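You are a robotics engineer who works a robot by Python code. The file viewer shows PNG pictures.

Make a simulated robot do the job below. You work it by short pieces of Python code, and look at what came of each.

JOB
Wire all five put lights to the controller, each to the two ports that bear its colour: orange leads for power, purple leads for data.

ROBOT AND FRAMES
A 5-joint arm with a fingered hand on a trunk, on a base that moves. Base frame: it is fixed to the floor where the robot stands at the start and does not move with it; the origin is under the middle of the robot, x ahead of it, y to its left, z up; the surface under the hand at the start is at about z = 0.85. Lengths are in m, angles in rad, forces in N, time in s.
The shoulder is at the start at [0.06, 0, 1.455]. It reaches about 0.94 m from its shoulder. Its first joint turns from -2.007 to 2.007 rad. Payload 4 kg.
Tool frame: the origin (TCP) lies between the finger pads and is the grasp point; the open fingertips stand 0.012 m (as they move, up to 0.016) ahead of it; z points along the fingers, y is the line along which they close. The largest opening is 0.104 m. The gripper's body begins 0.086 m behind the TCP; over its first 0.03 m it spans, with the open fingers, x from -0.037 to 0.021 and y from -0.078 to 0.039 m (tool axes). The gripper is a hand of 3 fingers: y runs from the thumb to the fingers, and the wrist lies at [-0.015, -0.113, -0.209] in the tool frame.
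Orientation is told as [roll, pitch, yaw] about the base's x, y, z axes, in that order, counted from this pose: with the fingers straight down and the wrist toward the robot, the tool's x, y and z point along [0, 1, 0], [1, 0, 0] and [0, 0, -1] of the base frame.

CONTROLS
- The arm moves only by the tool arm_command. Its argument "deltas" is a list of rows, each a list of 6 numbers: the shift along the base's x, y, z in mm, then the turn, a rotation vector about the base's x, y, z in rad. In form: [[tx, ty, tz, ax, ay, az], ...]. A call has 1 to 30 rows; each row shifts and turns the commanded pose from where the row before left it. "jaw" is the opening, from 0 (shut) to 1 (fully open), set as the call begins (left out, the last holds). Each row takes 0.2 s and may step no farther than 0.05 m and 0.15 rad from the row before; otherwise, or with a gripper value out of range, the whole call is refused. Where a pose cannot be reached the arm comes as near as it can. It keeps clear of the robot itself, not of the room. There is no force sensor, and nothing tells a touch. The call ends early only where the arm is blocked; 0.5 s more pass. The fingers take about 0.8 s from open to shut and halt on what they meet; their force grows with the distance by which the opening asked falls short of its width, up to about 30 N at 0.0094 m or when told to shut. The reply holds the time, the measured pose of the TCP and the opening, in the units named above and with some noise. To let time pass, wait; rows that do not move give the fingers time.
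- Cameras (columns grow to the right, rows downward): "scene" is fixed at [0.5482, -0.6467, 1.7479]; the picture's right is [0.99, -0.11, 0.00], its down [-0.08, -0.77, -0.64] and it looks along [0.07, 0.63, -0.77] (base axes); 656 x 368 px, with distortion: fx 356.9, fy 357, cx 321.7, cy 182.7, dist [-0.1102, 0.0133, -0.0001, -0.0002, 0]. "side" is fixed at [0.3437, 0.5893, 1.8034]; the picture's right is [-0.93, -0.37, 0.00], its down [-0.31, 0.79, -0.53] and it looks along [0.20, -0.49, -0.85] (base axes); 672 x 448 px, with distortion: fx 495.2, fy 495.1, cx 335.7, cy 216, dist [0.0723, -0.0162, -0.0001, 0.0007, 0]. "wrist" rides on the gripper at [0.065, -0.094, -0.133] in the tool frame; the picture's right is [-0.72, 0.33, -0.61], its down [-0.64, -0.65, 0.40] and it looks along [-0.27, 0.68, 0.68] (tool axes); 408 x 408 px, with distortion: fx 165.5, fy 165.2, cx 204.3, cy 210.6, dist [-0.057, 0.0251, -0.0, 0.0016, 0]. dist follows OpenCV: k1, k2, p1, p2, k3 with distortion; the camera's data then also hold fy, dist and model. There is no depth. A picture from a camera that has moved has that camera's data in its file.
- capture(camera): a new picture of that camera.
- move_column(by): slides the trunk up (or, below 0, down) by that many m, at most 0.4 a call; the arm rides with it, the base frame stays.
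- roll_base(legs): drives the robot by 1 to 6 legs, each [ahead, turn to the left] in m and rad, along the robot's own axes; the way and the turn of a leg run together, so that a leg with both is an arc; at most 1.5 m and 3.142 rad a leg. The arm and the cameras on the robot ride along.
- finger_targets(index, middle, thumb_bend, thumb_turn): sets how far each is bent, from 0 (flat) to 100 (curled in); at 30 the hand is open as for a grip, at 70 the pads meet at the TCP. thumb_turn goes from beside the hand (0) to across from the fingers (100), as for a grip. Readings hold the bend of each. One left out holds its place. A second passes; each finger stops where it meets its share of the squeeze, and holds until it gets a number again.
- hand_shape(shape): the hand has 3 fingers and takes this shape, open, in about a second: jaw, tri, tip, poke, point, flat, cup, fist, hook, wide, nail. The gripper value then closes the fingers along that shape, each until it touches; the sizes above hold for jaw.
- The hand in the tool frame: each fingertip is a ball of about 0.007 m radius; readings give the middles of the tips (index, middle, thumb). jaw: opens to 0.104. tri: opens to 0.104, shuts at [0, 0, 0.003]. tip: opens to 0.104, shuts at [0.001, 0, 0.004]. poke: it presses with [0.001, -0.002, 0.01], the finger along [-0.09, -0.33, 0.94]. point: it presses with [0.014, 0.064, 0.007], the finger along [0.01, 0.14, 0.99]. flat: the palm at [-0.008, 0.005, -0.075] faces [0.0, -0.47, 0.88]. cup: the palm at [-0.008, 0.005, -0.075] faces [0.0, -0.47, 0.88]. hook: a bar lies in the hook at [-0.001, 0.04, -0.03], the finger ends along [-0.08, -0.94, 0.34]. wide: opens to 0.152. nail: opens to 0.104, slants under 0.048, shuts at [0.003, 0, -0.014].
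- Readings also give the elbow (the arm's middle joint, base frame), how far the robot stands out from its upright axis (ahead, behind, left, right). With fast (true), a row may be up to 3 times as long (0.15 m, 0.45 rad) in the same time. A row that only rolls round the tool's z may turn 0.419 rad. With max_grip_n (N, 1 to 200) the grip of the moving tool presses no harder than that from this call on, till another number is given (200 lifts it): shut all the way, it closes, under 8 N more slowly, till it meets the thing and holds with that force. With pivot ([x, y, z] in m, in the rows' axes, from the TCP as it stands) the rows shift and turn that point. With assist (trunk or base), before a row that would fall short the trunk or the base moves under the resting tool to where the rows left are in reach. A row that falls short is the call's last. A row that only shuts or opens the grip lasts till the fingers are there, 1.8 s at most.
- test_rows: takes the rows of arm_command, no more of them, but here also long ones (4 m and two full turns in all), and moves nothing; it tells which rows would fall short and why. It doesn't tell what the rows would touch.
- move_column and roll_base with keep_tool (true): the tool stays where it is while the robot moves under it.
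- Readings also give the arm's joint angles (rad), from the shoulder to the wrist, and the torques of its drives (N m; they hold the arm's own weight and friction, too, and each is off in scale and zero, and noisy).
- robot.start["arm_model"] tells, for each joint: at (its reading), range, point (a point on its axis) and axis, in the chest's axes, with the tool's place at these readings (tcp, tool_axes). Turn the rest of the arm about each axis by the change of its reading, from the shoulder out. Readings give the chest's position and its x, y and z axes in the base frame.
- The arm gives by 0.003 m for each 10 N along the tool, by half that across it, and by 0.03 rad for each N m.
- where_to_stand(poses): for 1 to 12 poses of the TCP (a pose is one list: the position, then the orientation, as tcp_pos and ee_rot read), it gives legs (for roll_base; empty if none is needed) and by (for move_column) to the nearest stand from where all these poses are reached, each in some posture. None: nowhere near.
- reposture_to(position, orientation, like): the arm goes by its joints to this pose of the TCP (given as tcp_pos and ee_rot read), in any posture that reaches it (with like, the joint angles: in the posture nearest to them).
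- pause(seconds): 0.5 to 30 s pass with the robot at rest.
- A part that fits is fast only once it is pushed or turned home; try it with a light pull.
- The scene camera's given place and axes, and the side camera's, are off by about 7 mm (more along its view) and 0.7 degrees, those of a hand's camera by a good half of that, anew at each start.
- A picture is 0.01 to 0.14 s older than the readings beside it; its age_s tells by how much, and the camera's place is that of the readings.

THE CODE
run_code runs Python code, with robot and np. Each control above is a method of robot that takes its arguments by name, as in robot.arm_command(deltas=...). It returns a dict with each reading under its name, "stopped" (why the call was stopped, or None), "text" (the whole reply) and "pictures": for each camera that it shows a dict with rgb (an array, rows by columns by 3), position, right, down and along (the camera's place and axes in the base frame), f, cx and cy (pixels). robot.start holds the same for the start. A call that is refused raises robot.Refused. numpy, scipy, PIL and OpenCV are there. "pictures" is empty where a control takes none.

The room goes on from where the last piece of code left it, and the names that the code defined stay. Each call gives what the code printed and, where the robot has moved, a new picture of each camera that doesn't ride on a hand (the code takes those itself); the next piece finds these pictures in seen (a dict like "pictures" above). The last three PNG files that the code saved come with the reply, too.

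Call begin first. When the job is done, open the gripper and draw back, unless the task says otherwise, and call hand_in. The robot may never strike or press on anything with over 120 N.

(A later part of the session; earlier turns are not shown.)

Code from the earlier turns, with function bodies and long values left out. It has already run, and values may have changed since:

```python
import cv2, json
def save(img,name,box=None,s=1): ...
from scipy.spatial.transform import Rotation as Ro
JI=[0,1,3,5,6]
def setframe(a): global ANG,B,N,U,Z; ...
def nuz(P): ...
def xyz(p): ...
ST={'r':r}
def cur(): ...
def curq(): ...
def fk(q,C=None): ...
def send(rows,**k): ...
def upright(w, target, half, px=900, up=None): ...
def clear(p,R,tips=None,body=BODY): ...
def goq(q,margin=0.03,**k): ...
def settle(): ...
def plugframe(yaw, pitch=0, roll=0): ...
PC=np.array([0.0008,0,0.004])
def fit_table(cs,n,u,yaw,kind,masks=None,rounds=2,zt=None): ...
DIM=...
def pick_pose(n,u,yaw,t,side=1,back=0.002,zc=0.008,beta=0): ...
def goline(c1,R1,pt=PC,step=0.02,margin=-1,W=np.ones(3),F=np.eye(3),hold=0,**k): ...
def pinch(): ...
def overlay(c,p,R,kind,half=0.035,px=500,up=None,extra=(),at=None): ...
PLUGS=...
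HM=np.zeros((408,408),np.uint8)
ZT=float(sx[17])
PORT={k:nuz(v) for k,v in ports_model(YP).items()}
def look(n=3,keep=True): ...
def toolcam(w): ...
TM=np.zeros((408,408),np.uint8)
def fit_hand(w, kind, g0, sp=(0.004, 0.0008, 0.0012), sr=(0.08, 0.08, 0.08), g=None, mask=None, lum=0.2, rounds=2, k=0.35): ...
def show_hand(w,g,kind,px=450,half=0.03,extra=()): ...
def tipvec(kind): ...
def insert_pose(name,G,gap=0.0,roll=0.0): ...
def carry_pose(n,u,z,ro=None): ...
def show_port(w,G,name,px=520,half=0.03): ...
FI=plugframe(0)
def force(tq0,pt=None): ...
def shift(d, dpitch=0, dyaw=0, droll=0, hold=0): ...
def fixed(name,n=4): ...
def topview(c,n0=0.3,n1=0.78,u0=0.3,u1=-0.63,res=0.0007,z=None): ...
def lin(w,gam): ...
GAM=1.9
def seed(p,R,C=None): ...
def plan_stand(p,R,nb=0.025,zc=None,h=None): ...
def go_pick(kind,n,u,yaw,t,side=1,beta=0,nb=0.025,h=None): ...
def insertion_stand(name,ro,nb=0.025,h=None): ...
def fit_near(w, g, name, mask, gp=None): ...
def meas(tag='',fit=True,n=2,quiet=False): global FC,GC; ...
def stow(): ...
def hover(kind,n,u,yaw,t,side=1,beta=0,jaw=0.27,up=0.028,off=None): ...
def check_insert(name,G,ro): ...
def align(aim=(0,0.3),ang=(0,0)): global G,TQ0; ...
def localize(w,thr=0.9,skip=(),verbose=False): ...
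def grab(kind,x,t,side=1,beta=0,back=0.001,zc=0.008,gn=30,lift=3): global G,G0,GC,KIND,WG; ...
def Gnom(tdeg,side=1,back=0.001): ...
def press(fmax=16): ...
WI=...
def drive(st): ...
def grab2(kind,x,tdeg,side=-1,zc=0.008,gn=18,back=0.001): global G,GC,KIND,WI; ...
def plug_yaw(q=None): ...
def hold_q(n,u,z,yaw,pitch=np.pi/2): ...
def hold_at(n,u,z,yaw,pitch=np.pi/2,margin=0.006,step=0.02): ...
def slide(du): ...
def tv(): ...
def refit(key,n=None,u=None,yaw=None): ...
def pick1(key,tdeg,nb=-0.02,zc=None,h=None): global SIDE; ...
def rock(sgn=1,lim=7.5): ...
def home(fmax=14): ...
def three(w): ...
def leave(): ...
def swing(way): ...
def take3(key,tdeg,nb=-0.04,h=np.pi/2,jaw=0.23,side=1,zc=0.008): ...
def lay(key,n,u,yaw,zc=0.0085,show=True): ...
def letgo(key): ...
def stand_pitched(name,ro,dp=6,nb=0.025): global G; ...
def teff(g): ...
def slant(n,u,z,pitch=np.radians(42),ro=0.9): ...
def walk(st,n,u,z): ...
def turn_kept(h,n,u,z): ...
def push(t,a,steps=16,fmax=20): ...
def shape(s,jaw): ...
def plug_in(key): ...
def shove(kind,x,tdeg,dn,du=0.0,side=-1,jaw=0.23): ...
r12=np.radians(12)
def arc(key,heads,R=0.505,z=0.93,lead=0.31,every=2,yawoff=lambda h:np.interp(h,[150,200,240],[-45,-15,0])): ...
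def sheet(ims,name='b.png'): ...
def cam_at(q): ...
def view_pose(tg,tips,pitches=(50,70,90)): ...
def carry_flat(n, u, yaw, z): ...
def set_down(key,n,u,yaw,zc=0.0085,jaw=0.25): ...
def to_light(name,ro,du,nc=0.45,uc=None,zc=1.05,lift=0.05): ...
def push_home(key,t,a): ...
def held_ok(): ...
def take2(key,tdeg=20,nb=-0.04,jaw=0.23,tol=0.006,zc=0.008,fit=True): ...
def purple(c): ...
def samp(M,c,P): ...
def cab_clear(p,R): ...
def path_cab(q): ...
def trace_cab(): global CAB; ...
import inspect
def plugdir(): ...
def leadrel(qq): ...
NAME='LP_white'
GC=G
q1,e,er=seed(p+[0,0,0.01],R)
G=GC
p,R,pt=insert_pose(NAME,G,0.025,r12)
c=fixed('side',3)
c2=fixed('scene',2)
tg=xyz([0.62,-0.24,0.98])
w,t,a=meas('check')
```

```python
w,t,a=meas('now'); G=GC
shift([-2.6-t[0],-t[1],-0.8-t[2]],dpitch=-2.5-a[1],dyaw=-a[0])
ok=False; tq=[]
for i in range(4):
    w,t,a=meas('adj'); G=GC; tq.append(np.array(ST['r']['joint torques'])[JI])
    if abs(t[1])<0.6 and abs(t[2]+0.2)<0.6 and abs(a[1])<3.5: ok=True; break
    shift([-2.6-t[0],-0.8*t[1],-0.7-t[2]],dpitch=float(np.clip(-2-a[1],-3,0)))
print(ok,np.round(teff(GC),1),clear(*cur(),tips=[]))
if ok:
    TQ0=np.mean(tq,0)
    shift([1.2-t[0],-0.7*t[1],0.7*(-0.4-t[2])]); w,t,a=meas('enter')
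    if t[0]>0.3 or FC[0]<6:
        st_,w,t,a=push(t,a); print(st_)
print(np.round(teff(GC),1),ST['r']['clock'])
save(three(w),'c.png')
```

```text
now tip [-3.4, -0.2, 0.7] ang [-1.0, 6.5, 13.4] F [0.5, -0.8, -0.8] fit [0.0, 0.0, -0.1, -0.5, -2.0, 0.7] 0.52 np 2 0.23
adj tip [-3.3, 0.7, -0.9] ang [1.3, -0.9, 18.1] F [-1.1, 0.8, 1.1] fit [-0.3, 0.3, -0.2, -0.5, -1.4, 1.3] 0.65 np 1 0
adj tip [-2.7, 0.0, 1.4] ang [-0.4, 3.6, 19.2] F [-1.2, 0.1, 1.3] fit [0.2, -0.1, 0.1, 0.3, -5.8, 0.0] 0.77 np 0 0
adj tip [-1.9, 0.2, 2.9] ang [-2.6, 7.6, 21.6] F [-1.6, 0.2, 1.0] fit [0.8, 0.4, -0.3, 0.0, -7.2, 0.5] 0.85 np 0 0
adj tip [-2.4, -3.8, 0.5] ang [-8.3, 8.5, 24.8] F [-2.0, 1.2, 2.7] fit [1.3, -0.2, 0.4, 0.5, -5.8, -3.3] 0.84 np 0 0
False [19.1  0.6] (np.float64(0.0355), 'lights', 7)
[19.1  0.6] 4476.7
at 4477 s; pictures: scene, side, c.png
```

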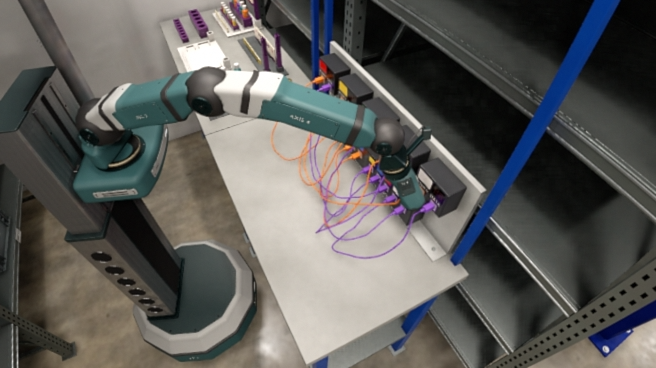

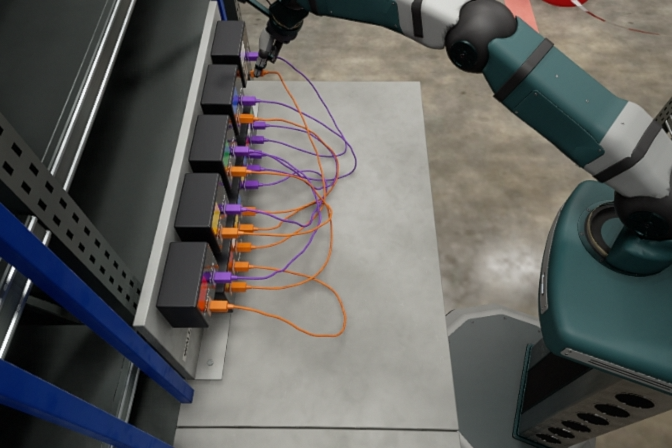

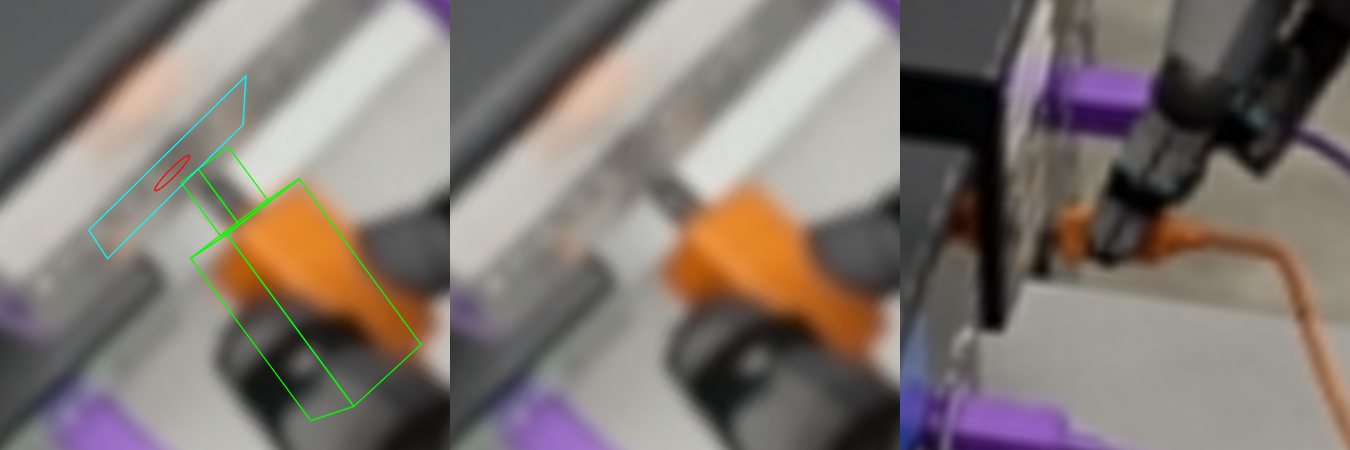

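```python
goline(pinch()+xyz([-0.06,0.005,0.0]),cur()[1],W=WI,F=FI,margin=0.003)
print(nuz(pinch()).round(3),curq().round(2))
carry_pose(0.56,-0.33,1.05,1.2); carry_pose(0.46,-0.22,1.02,1.2)
print(held_ok(), nuz(pinch()).round(3),curq().round(2))
c=fixed('side',2); tg=xyz([0.55,-0.2,0.95]); w=look(keep=False)
save(np.hstack([upright(c,tg,0.25,650),np.clip(cv2.resize(np.asarray(w['rgb'],np.float32)[150:330,130:310],(650,650),interpolation=cv2.INTER_CUBIC),0,255)]),'a.png')
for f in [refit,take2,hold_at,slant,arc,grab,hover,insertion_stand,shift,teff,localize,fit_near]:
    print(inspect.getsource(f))
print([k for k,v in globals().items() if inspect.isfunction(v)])
```

```text
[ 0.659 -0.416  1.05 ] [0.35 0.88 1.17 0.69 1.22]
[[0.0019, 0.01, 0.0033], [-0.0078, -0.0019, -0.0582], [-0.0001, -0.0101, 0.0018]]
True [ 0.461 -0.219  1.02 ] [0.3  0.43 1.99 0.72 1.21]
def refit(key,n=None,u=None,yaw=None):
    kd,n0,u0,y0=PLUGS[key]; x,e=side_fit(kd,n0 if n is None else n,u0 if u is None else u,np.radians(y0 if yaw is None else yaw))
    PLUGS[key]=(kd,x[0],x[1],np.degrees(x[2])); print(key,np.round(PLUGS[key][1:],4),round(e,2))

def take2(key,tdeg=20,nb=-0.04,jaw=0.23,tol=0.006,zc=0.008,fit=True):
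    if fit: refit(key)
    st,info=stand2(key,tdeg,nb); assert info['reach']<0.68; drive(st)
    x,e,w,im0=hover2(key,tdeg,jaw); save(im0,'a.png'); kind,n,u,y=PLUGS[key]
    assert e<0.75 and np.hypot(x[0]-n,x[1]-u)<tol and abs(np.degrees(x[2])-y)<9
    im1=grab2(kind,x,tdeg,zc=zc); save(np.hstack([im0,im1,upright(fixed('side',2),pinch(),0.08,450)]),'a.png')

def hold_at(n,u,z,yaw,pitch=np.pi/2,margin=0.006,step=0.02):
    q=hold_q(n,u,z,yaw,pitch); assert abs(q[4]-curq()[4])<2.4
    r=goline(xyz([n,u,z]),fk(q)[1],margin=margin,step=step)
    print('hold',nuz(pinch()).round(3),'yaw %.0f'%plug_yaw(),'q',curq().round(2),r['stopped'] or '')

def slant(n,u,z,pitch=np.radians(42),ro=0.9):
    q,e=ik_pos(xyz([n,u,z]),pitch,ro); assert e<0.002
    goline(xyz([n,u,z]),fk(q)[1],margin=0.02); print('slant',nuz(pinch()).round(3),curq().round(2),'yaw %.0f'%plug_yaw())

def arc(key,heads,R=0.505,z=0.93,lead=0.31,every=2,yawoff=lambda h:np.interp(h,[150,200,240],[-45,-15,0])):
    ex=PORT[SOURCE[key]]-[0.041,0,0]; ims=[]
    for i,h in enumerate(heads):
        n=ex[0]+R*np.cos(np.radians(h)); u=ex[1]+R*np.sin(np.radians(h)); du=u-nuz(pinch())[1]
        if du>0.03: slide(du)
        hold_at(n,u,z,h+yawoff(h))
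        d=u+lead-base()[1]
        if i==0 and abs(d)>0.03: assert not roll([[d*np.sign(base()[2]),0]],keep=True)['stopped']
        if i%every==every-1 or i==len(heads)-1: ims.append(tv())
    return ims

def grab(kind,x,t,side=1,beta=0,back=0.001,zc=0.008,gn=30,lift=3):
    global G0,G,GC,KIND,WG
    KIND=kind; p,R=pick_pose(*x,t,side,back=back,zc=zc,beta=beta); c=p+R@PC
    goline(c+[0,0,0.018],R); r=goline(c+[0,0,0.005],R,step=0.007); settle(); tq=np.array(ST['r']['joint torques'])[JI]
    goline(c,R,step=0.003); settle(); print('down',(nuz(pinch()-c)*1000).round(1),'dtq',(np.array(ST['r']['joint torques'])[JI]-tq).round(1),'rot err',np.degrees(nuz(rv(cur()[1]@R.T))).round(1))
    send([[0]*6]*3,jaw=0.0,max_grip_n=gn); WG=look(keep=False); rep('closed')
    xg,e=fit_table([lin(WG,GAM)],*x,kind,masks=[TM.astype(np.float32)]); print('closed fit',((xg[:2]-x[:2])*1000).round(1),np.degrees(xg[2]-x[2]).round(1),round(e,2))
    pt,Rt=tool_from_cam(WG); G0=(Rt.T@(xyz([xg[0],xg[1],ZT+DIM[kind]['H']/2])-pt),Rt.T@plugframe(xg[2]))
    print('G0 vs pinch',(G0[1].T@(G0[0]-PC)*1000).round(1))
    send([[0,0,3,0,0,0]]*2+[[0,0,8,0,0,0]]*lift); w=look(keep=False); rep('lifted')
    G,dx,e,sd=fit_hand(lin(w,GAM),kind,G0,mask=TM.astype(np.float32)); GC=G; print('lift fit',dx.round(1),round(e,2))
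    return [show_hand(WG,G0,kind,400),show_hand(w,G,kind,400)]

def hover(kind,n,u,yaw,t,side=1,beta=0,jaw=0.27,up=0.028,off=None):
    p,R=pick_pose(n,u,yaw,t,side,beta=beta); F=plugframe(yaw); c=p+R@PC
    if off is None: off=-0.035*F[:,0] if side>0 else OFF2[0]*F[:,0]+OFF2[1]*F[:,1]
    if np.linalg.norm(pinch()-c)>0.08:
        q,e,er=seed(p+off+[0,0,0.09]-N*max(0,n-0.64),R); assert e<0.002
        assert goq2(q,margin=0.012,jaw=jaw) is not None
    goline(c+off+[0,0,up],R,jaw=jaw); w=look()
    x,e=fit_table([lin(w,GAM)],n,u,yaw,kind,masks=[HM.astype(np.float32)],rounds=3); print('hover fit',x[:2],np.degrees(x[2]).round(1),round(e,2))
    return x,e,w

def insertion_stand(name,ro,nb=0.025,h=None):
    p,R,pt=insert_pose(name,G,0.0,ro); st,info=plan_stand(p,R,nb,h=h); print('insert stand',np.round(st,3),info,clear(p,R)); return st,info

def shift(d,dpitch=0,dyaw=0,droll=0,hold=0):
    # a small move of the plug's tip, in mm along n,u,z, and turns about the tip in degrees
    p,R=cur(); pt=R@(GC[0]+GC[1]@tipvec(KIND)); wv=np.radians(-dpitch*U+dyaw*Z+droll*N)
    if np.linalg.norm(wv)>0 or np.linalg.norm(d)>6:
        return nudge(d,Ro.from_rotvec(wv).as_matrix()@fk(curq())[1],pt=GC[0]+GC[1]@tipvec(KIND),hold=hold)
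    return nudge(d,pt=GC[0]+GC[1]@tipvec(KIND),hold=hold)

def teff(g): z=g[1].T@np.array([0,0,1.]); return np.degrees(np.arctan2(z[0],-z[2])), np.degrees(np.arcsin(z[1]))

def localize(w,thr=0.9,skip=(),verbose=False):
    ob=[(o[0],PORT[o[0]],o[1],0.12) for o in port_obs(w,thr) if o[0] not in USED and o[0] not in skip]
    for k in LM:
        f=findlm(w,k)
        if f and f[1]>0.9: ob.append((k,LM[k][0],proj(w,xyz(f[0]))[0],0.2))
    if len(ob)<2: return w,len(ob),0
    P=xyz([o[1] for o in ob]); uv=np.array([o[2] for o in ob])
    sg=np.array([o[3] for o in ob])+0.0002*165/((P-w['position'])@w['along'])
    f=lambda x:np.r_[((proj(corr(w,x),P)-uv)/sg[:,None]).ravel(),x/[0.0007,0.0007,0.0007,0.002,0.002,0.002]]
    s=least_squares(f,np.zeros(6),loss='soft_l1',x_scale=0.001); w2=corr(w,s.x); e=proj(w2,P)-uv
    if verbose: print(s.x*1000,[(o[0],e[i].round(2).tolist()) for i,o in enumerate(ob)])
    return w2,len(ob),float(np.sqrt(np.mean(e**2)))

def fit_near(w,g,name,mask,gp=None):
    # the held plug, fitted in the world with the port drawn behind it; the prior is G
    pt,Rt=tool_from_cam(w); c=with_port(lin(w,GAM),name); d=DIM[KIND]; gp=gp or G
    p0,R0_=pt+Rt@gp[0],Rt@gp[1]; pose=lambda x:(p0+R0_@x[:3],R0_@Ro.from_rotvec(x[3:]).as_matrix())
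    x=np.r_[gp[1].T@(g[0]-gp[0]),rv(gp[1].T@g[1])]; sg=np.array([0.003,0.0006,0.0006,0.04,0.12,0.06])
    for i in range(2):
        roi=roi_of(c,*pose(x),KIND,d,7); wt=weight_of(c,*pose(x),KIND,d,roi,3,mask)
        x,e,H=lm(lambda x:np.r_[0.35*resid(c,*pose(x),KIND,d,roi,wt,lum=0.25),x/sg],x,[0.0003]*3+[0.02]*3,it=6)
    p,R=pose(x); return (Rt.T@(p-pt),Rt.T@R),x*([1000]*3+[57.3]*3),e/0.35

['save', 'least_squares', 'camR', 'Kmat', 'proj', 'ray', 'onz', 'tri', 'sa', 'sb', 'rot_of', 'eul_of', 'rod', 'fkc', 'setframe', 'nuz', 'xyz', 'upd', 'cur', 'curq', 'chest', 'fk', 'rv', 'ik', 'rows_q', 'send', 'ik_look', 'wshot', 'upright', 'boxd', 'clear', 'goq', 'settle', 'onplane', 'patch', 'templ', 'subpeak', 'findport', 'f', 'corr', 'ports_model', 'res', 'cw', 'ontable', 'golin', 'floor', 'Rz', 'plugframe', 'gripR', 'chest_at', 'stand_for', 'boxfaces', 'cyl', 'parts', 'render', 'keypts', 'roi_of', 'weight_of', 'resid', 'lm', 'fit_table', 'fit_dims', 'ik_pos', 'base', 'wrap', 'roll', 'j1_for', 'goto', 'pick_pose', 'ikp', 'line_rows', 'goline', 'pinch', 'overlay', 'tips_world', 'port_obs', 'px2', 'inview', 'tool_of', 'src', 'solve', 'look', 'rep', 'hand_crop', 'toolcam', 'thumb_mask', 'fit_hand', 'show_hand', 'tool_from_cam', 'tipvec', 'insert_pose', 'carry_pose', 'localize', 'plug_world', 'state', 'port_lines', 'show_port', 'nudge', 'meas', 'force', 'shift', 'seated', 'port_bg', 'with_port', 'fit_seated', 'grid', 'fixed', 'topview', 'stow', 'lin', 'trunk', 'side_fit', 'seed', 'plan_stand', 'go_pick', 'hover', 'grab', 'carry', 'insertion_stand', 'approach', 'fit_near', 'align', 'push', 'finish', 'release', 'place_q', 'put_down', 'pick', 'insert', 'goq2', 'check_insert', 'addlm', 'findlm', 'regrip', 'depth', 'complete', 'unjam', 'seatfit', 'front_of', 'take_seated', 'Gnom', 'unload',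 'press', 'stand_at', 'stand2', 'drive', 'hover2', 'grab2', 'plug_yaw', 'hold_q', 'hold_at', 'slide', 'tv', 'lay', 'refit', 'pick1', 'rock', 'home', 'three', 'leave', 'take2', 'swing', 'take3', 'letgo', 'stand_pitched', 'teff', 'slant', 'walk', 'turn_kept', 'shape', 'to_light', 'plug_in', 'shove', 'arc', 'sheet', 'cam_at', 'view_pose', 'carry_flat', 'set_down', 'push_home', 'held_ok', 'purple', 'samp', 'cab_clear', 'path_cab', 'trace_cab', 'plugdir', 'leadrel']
at 4482 s; pictures: scene, side, a.png
```

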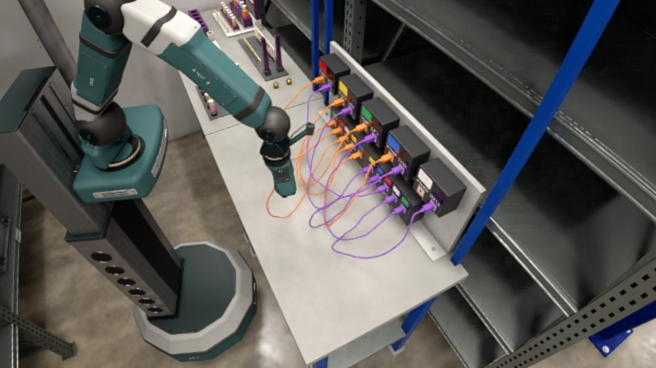

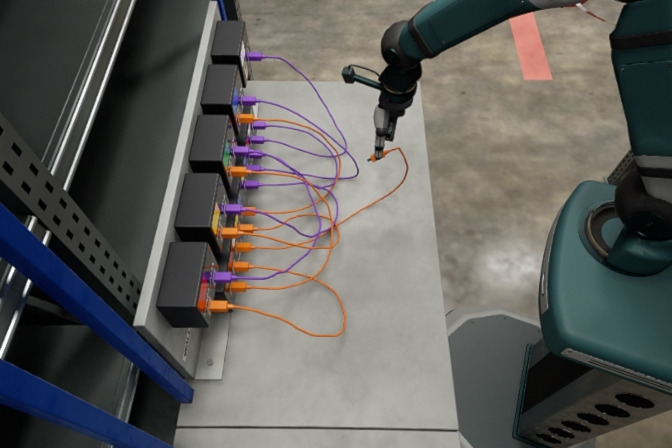

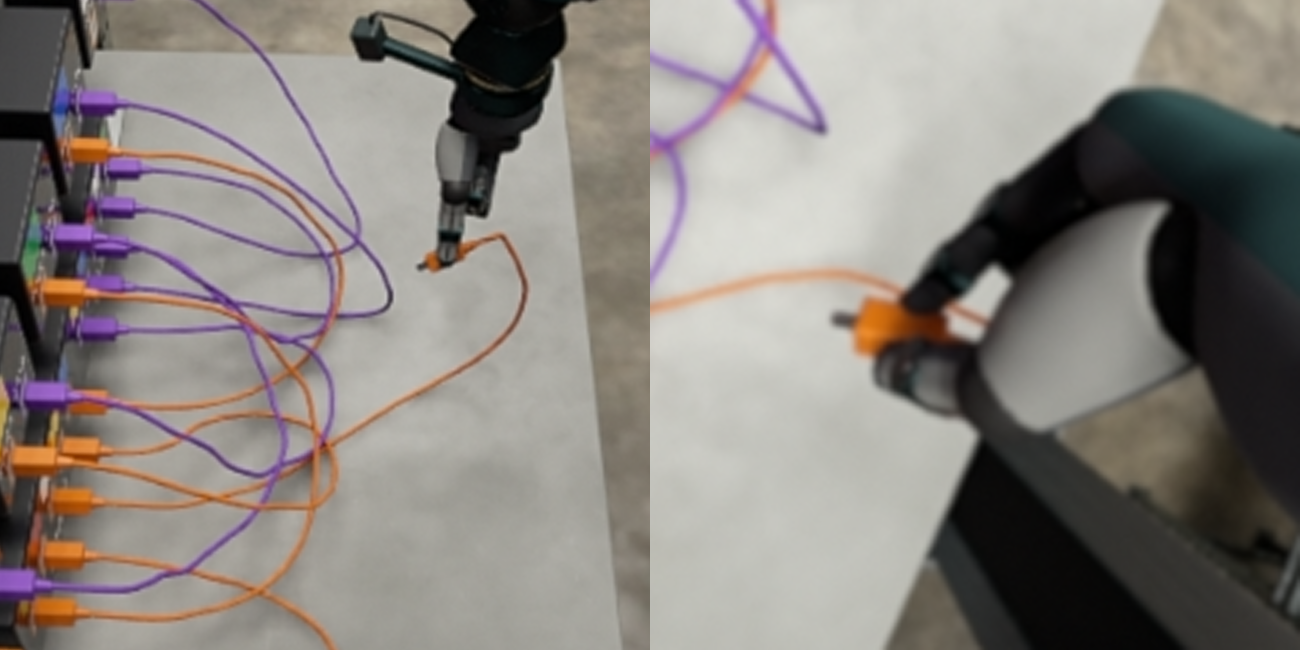

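```python
w=look(3,False); res_=[]
for t0 in (0,12,24):
    for r0 in (-40,-20,0,20,40):
        g=Gnom(t0); g=(g[0],g[1]@Ro.from_rotvec([np.radians(r0),0,0]).as_matrix())
        gg,dx,e,sd=fit_hand(lin(w,GAM),'P',g,sp=(0.005,0.002,0.004),sr=(0.3,0.25,0.15),mask=TM.astype(np.float32),rounds=3)
        res_.append((e,t0,r0,gg))
res_.sort(key=lambda x:x[0])
for e,t0,r0,gg in res_[:6]:
    Fq=B@cur()[1]@gg[1]
    print(round(e,2),t0,r0,np.round(teff(gg),1),(gg[1].T@(gg[0]-PC)*1000).round(1),'yaw %.0f pitch %.0f roll %.0f'%(np.degrees(np.arctan2(Fq[1,0],Fq[0,0])),np.degrees(np.arcsin(Fq[2,0])),np.degrees(np.arctan2(Fq[2,1],Fq[2,2]))))
c=fixed('side',4); c2=fixed('scene',3)
save(np.hstack([show_hand(w,res_[0][3],'P',450),show_hand(w,res_[3][3],'P',450),upright(c,pinch(),0.05,450)]),'a.png')
```

```text
0.91 24 -20 [15.3 12.2] [ 2.   3.2 -6.4] yaw -10 pitch -14 roll 26
0.92 24 40 [ 14.9 -34.2] [ 1.   0.9 -5.2] yaw -26 pitch -23 roll 72
0.92 24 20 [ 12.8 -33.5] [ 2.   0.9 -4.6] yaw -20 pitch -17 roll 72
0.92 12 40 [  9.7 -38.5] [ 1.9 -0.2 -5.5] yaw -24 pitch -15 roll 76
0.93 0 40 [-25.5 -18.3] [-0.1  3.3 -5.2] yaw -50 pitch 5 roll 53
0.93 0 0 [-25.1 -17.8] [-1.4  2.4 -6. ] yaw -50 pitch 5 roll 52
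at 4483 s; pictures: scene, side, a.png
```

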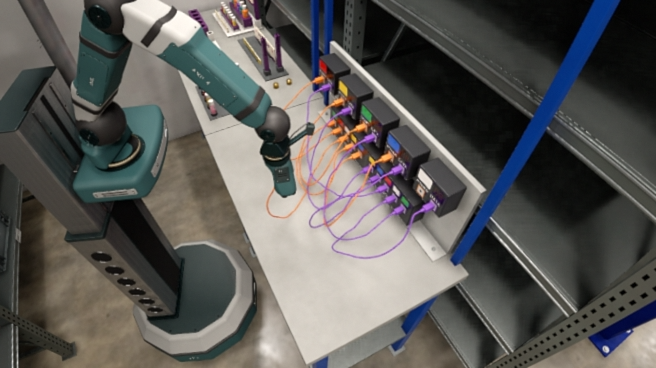

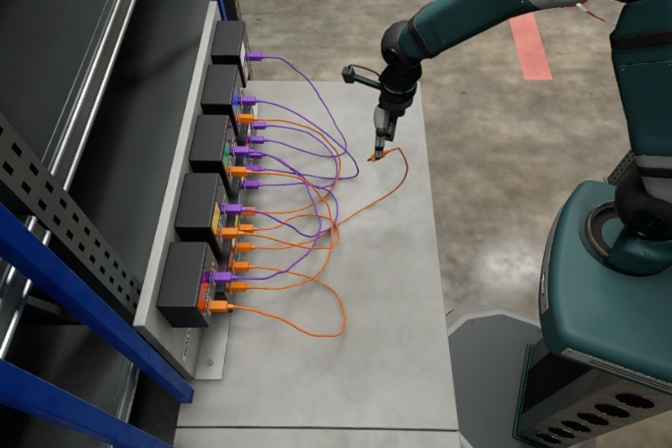

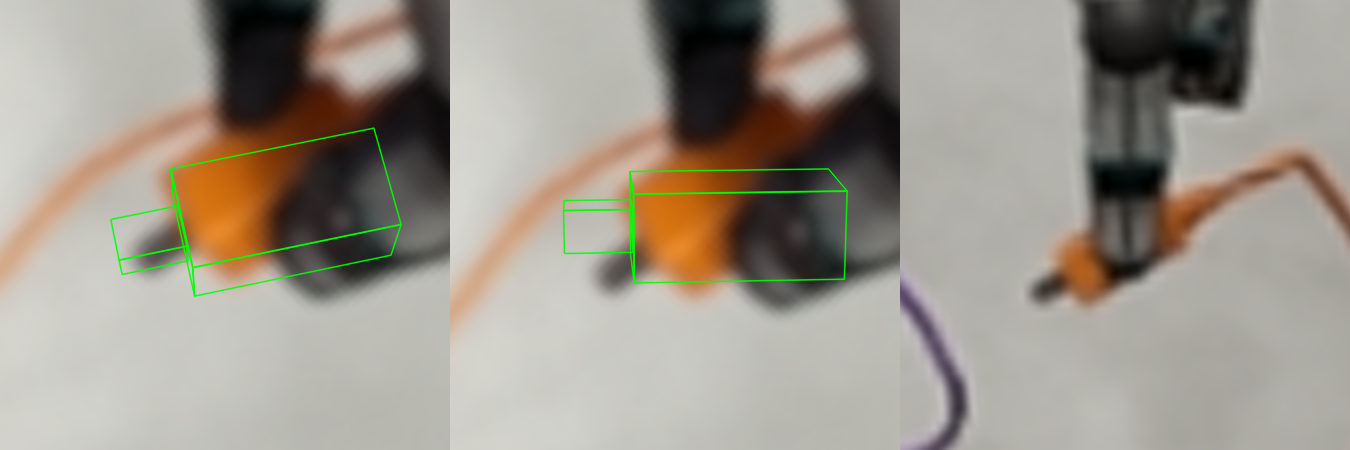

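```python
G=GC=Gnom(15); y0=plug_yaw(); print(y0)
hold_at(0.435,-0.32,0.96,y0); hold_at(0.435,-0.32,ZT+0.035,y0)
c=fixed('side',3); w=look(keep=False)
save(np.hstack([upright(c,pinch(),0.12,550),np.clip(cv2.resize(np.asarray(w['rgb'],np.float32)[150:330,130:310],(550,550),interpolation=cv2.INTER_CUBIC),0,255)]),'a.png'); save(topview(c,res=0.0009),'b.png'); print(held_ok())
```

```text
-6.981312867778006
hold [ 0.434 -0.319  0.96 ] yaw -7 q [0.5  0.66 1.81 0.67 1.01] 
hold [ 0.436 -0.319  0.887] yaw -7 q [0.5  0.82 1.78 0.54 1.  ] 
[[0.0019, 0.01, 0.0033], [-0.0078, -0.0019, -0.0582], [-0.0001, -0.0101, 0.0018]]
True
at 4487 s; pictures: scene, side, a.png, b.png
```

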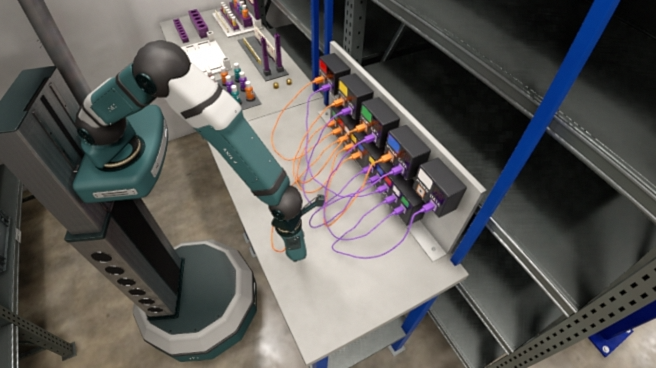

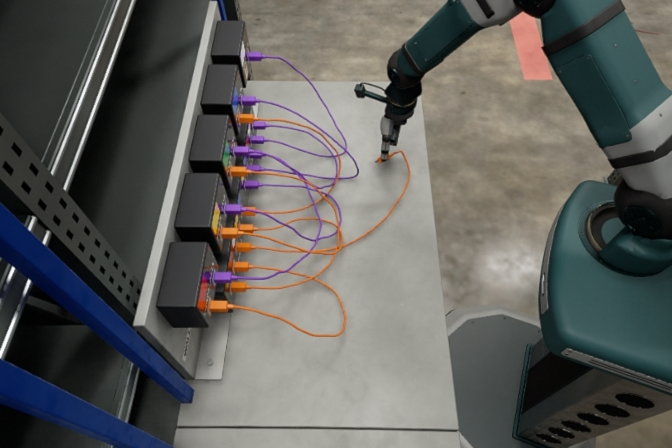

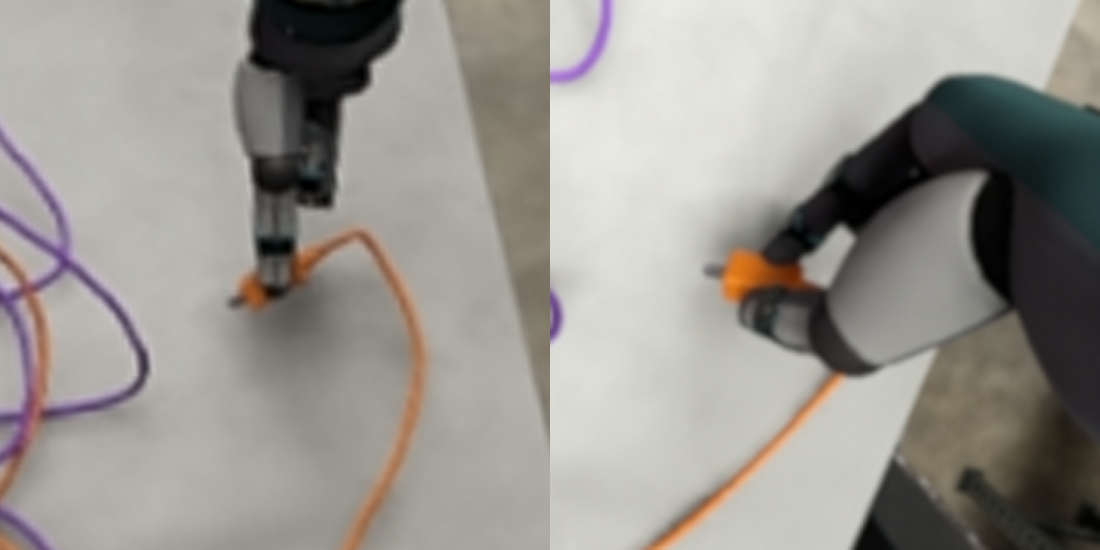

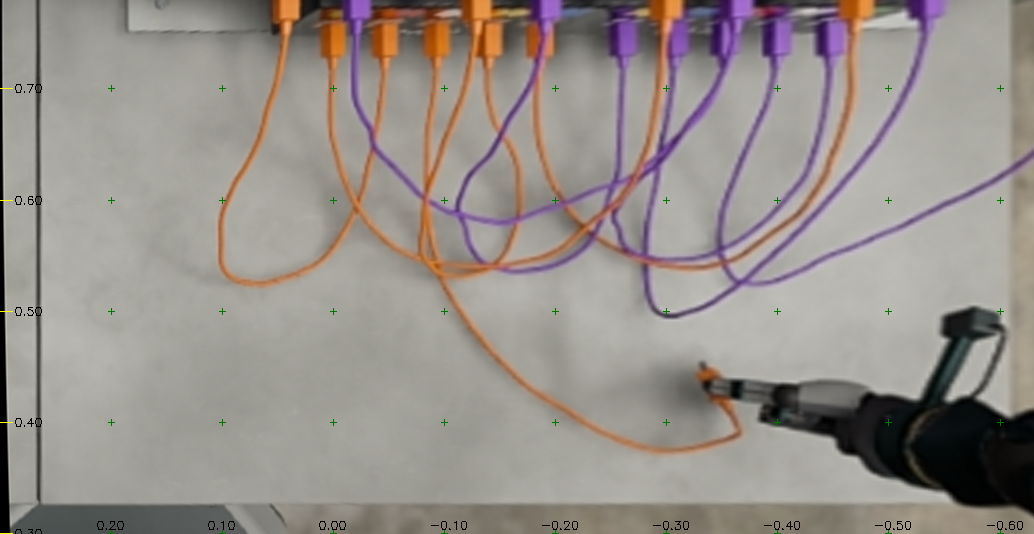

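```python
hold_at(0.44,-0.31,ZT+0.033,22); settle(); tq=np.array(ST['r']['joint torques'])[JI]
for z in (0.024,0.020,0.017,0.014,0.012):
    goline(xyz([0.44,-0.31,ZT+z]),fk(curq())[1],step=0.003); settle(); Fz=force(tq); print(z,(nuz(pinch())[2]-ZT).round(4),Fz.round(1))
    if abs(Fz[2])>5: break
c=fixed('side',3); w=look(keep=False)
save(np.hstack([upright(c,pinch(),0.08,550),np.clip(cv2.resize(np.asarray(w['rgb'],np.float32)[150:330,130:310],(550,550),interpolation=cv2.INTER_CUBIC),0,255)]),'a.png'); print(held_ok())
```

```text
hold [ 0.441 -0.31   0.885] yaw 22 q [0.46 0.86 1.71 0.57 0.54] 
0.024 0.023 [-1.1 -0.8 -0.1]
0.02 0.0198 [-0.3 -0.1  0.4]
0.017 0.0173 [ 0.1  0.2 -0.6]
0.014 0.016 [ 0.5  1.3 -4.6]
0.012 0.0133 [ 2.6  2.3 -8.5]
[[0.0017, 0.0092, 0.0029], [-0.0078, -0.0019, -0.0582], [-0.0032, -0.0107, 0.0007]]
True
at 4497 s; pictures: scene, side, a.png
```

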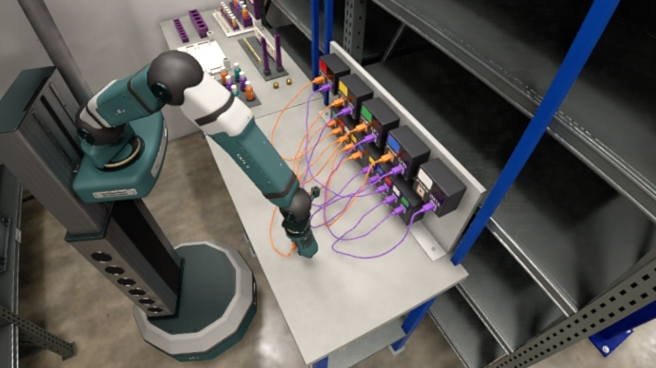

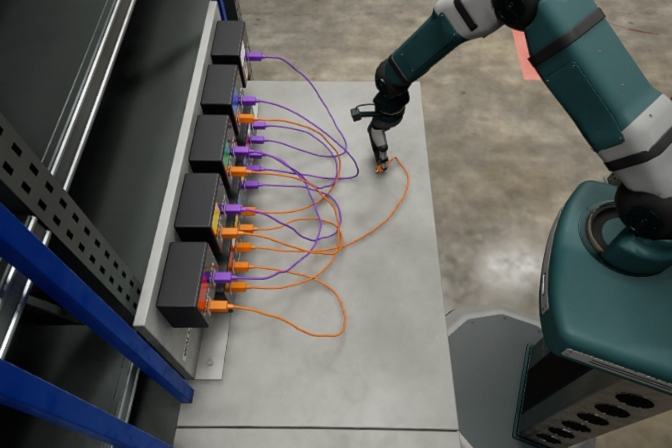

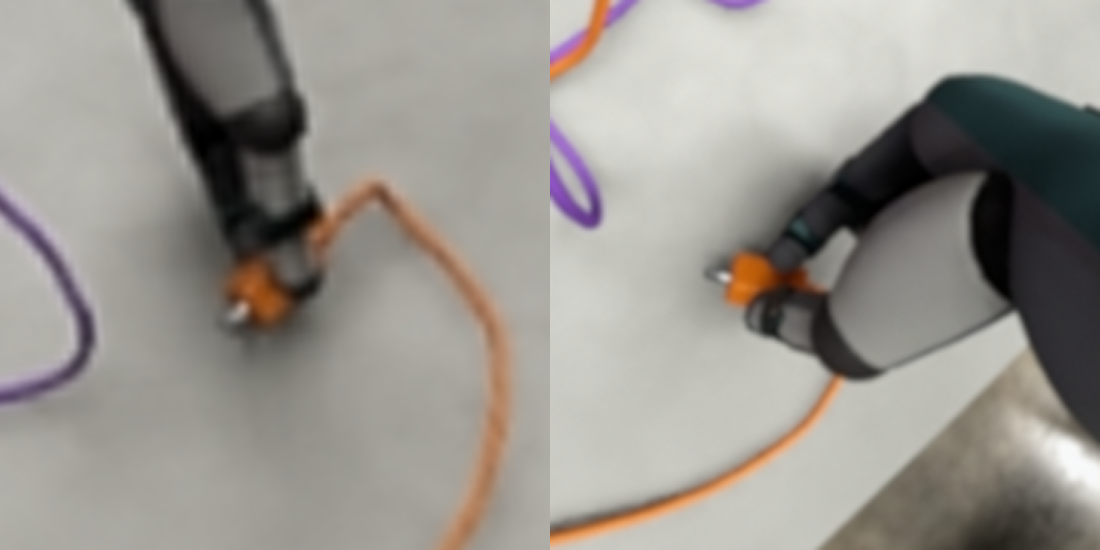

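```python
send([[0]*6]*4,jaw=0.26); goline(pinch()+[0,0,0.04],cur()[1],step=0.01); goline(pinch()+xyz([-0.03,0,0.07]),cur()[1]); stow()
c=fixed('side',4); save(topview(c,res=0.0009),'b.png'); save(topview(c,0.36,0.5,-0.23,-0.39,res=0.0002),'a.png')
```

```text
at 4504 s; pictures: scene, side, b.png, a.png
```

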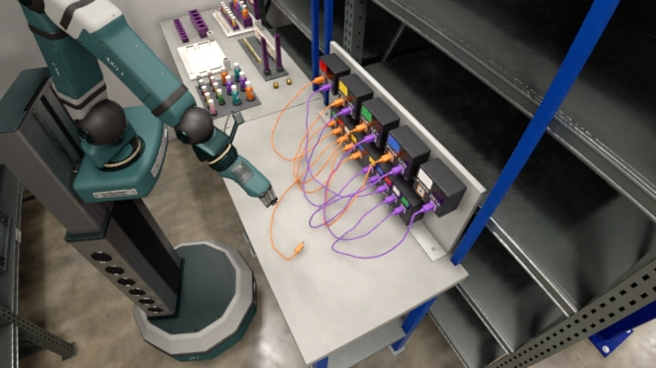

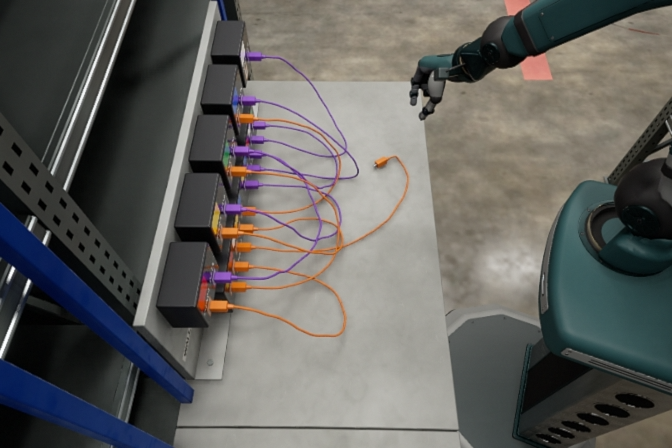

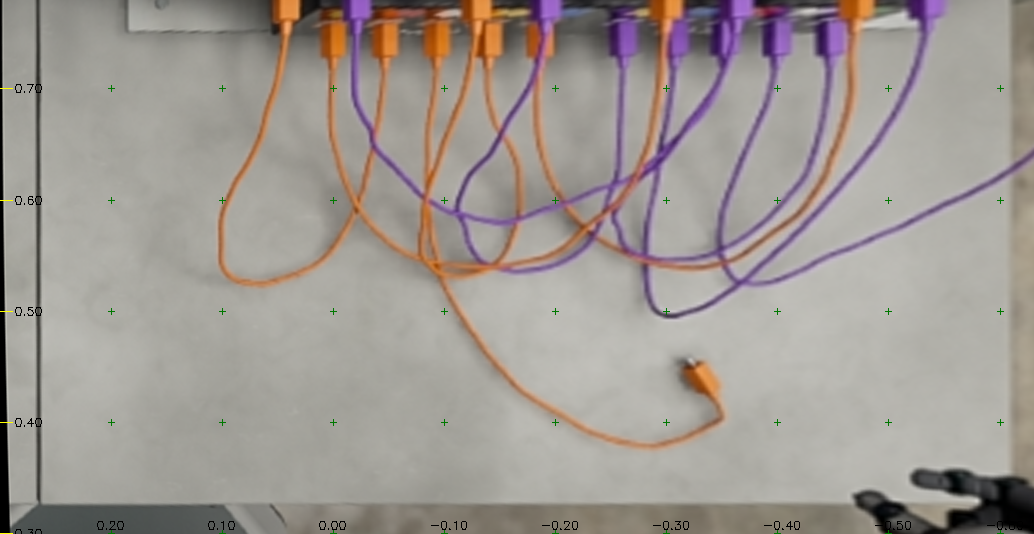

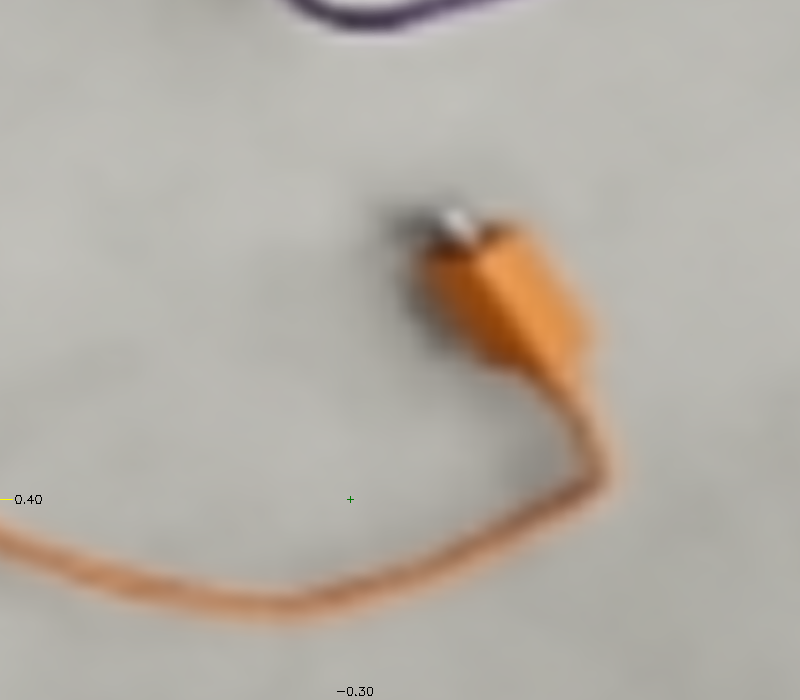

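```python
DP0=dict(DIM['P']); DP1=dict(DP0); DP1['W'],DP1['H']=DP0['H'],DP0['W']
for D_ in (DP0,DP1):
    DIM['P']=D_; PLUGS['o1']=('P',0.438,-0.33,33); refit('o1')
DIM['P']=DP0
for t_ in (56,60,64,68):
    for ro_ in (12,6,0,-6,-12):
        g=Gnom(t_); p,R,pt=insert_pose('LP_white',g,-0.009,np.radians(ro_)); st,info=plan_stand(p,R,0.033,h=-0.35)
        print(t_,ro_,'du %.3f'%(st[1]-PORT['LP_white'][1]),info['reach'],clear(p,R))
```

```text
o1 [ 0.4407 -0.3299 33.7574] 0.44
o1 [ 0.4411 -0.3286 33.7919] 0.44
56 12 du 0.451 0.571 (np.float64(0.0069), 'lights', 8)
56 6 du 0.503 0.596 (np.float64(0.0069), 'lights', 8)
56 0 du 0.549 0.619 (np.float64(0.0069), 'lights', 8)
56 -6 du 0.589 0.641 (np.float64(0.0069), 'lights', 8)
56 -12 du 0.623 0.66 (np.float64(0.0069), 'lights', 8)
60 12 du 0.441 0.559 (np.float64(0.0068), 'lights', 8)
60 6 du 0.486 0.58 (np.float64(0.0068), 'lights', 8)
60 0 du 0.525 0.6 (np.float64(0.0068), 'lights', 8)
60 -6 du 0.559 0.618 (np.float64(0.0068), 'lights', 8)
60 -12 du 0.587 0.633 (np.float64(0.0068), 'lights', 8)
64 12 du 0.434 0.549 (np.float64(0.0067), 'lights', 8)
64 6 du 0.472 0.567 (np.float64(0.0067), 'lights', 8)
64 0 du 0.506 0.584 (np.float64(0.0067), 'lights', 8)
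64 -6 du 0.534 0.599 (np.float64(0.0067), 'lights', 8)
64 -12 du 0.557 0.612 (np.float64(0.0067), 'lights', 8)
68 12 du 0.430 0.543 (np.float64(0.0067), 'lights', 8)
68 6 du 0.462 0.559 (np.float64(0.0067), 'lights', 8)
68 0 du 0.490 0.573 (np.float64(0.0067), 'lights', 8)
68 -6 du 0.513 0.585 (np.float64(0.0067), 'lights', 8)
68 -12 du 0.530 0.596 (np.float64(0.0067), 'lights', 8)
at 4504 s; pictures: none, as the robot has not moved
```

```python
SIDE=1; kind,n,u,y=PLUGS['o1']; T_=np.radians(57); y=np.radians(y); WI=np.array([0.2,1,1])
p,R=pick_pose(n,u,y,T_,1); st,info=plan_stand(p,R,-0.06,h=0.45); print(np.round(st,3),info); assert info['reach']<0.68
drive(st); go_pick(kind,n,u,y,T_,1,h=st[2],nb=-0.06)
x,e,w=hover(kind,n,u,y,T_,1,jaw=0.22); ims=[]; XS=[]
for D_ in (DP0,DP1):
    DIM['P']=D_; x,e=fit_table([lin(w,GAM)],n,u,y,kind,masks=[HM.astype(np.float32)],rounds=3); print(x[:2],np.degrees(x[2]),e); XS.append(x)
    ims.append(overlay(w,xyz([x[0],x[1],ZT+D_['H']/2]),plugframe(x[2]),kind,0.03,550))
DIM['P']=DP0
save(np.hstack(ims),'a.png')
```

```text
[-0.06  -0.333  0.45 ] {'psi': np.float64(-8.1), 'd': np.float64(0.229), 'reach': np.float64(0.336)}
base [-0.058 -0.338  0.455]
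stand [-0.06  -0.333  0.45 ] {'psi': np.float64(-8.1), 'd': np.float64(0.229), 'reach': np.float64(0.335)}
base [-0.058 -0.338  0.455]
hover fit [ 0.4425 -0.3297] 36.2 0.51
[ 0.4425 -0.3297] 36.19119800878599 0.5121619096248499
[ 0.4407 -0.3293] 35.65048370738724 0.4218896972155214
at 4518 s; pictures: scene, side, a.png
```

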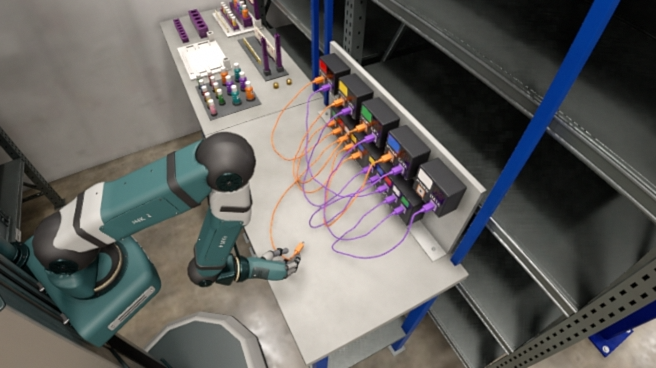

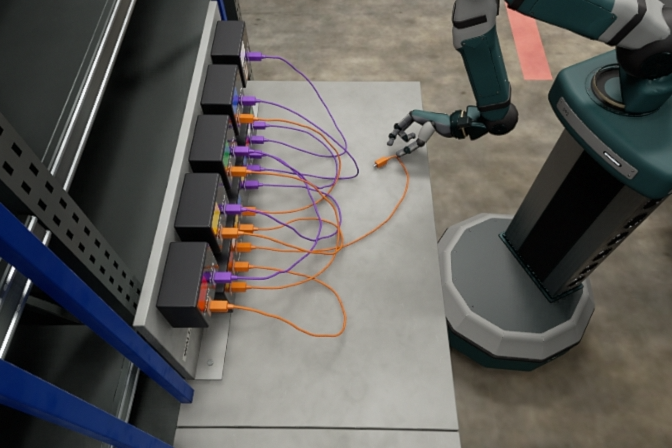

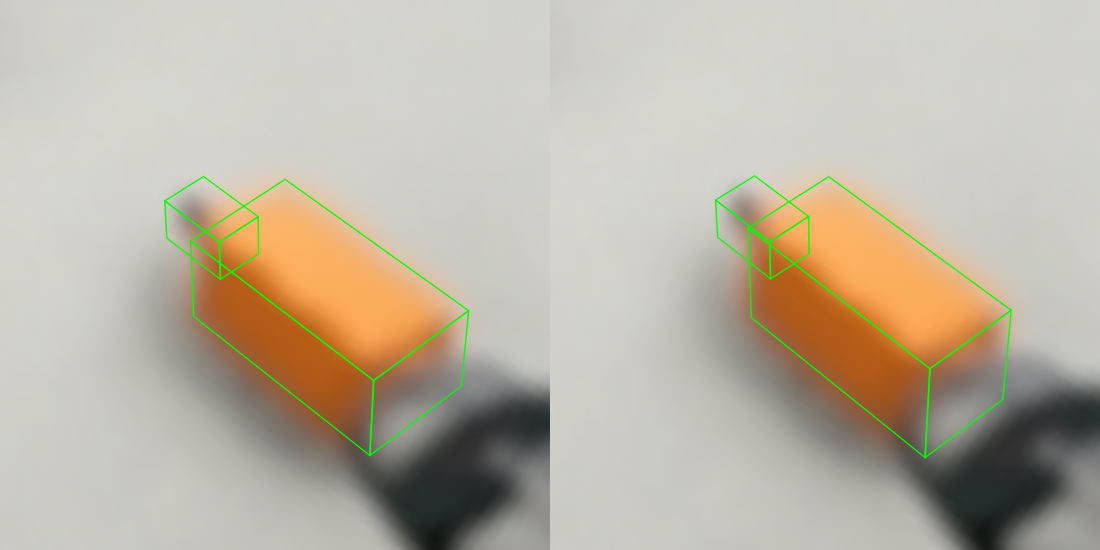

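```python
DIM['P']=DP1; x=XS[1].copy(); x[:2]-=nuz(plugframe(x[2])[:,1])[:2]*(-0.0008)
out=grab('P',x,T_,1,zc=0.0078); print(held_ok(),np.round(teff(G),1),(G[1].T@(G[0]-PC)*1000).round(1)); save(np.hstack(out),'a.png')
```

```text
down [-0.5 -0.6  0.4] dtq [-0.2  0.5 -0.5  0.2  0. ] rot err [-0.4 -0.4 -1.1]
closed pinch [ 0.439  -0.3298  0.859 ] w 0.009 tips [0.0015, 0.0113, 0.0044] [0.0001, -0.0123, 0.003] tq [ -0.54 -14.37   0.77  -0.44  -0.07]
closed fit [ 2.2 -1.2] 8.1 0.47
G0 vs pinch [ 2.2 -2.1 -1.2]
lifted pinch [ 0.4418 -0.3311  0.8887] w 0.0098 tips [0.0011, 0.0117, 0.0044] [-0.002, -0.0126, 0.0021] tq [ -0.12 -15.63   0.6   -1.08   0.07]
lift fit [-0.5  0.2 -1.1 -4.8  4.7 -3.7] 0.58
[[0.0011, 0.0117, 0.0044], [-0.0092, -0.0018, -0.0594], [-0.002, -0.0126, 0.0021]]
True [61.3 -2.3] [ 2.  -1.6 -2.4]
at 4526 s; pictures: scene, side, a.png
```

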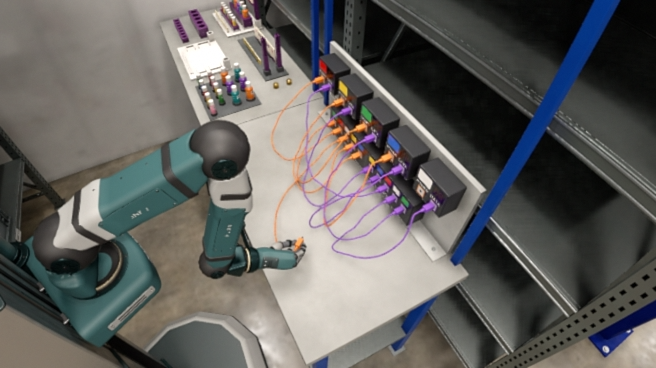

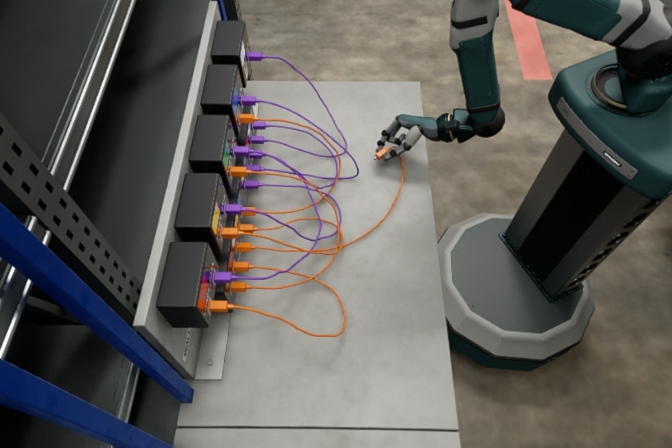

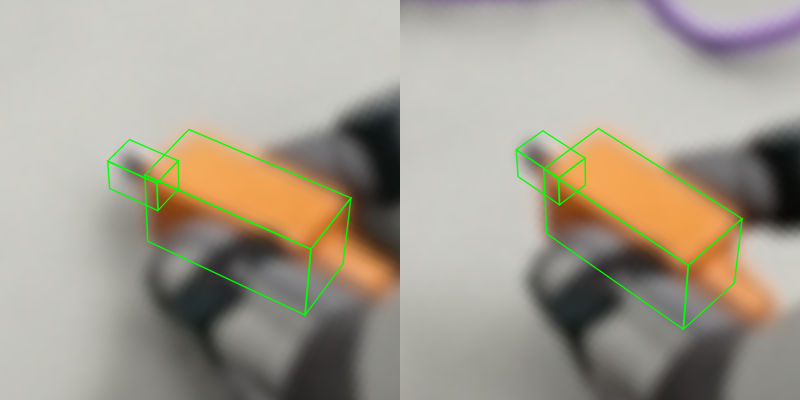

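```python
goline(pinch()+xyz([0,0,0.03]),cur()[1]); w=look(6,False); ims=[]; GS=[]
for D_ in (DP0,DP1,dict(DP0,W=0.013,H=0.013),dict(DP0,W=0.014,H=0.014)):
    DIM['P']=D_; g=Gnom(59)
    gg,dx,e,sd=fit_hand(lin(w,GAM),'P',g,sp=(0.004,0.0008,0.002),sr=(0.2,0.15,0.1),mask=TM.astype(np.float32),rounds=3); GS.append(gg)
    tip=gg[0]+gg[1]@tipvec('P')
    print(D_['W'],D_['H'],round(e,3),dx.round(1),np.round(teff(gg),1),'tip',(g[1].T@(tip-PC)*1000).round(1)); ims.append(overlay(toolcam(w),gg[0],gg[1],'P',0.025,450,up=g[1][:,2],at=PC))
DIM['P']=DP1; print(held_ok())
c=fixed('side',5); c2=fixed('scene',5)
save(np.vstack([np.hstack(ims[:3]),np.hstack([ims[3],upright(c,pinch(),0.04,450),upright(c2,pinch(),0.04,450)])]),'a.png')
```

```text
0.014 0.0118 0.598 [ 0.8 -0.3 -0.9  0.7  3.8  2.7] [62.8 -2.7] tip [24.5  0.8 -2.4]
0.0118 0.014 0.595 [-0.3 -0.2 -0.3 -8.9  4.9  2.6] [64.  2.] tip [23.4  0.7 -2.3]
0.013 0.013 0.584 [ 0.3 -0.2 -0.7 -4.1  4.5  2.3] [63.5 -0. ] tip [23.9  0.7 -2.5]
0.014 0.014 0.61 [ 0.6 -0.2 -1.8 -1.7  4.4  2.4] [63.3 -1.2] tip [24.2  0.7 -3.5]
[[0.0011, 0.0117, 0.0044], [-0.0092, -0.0018, -0.0594], [-0.002, -0.0126, 0.0021]]
True
at 4528 s; pictures: scene, side, a.png
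```

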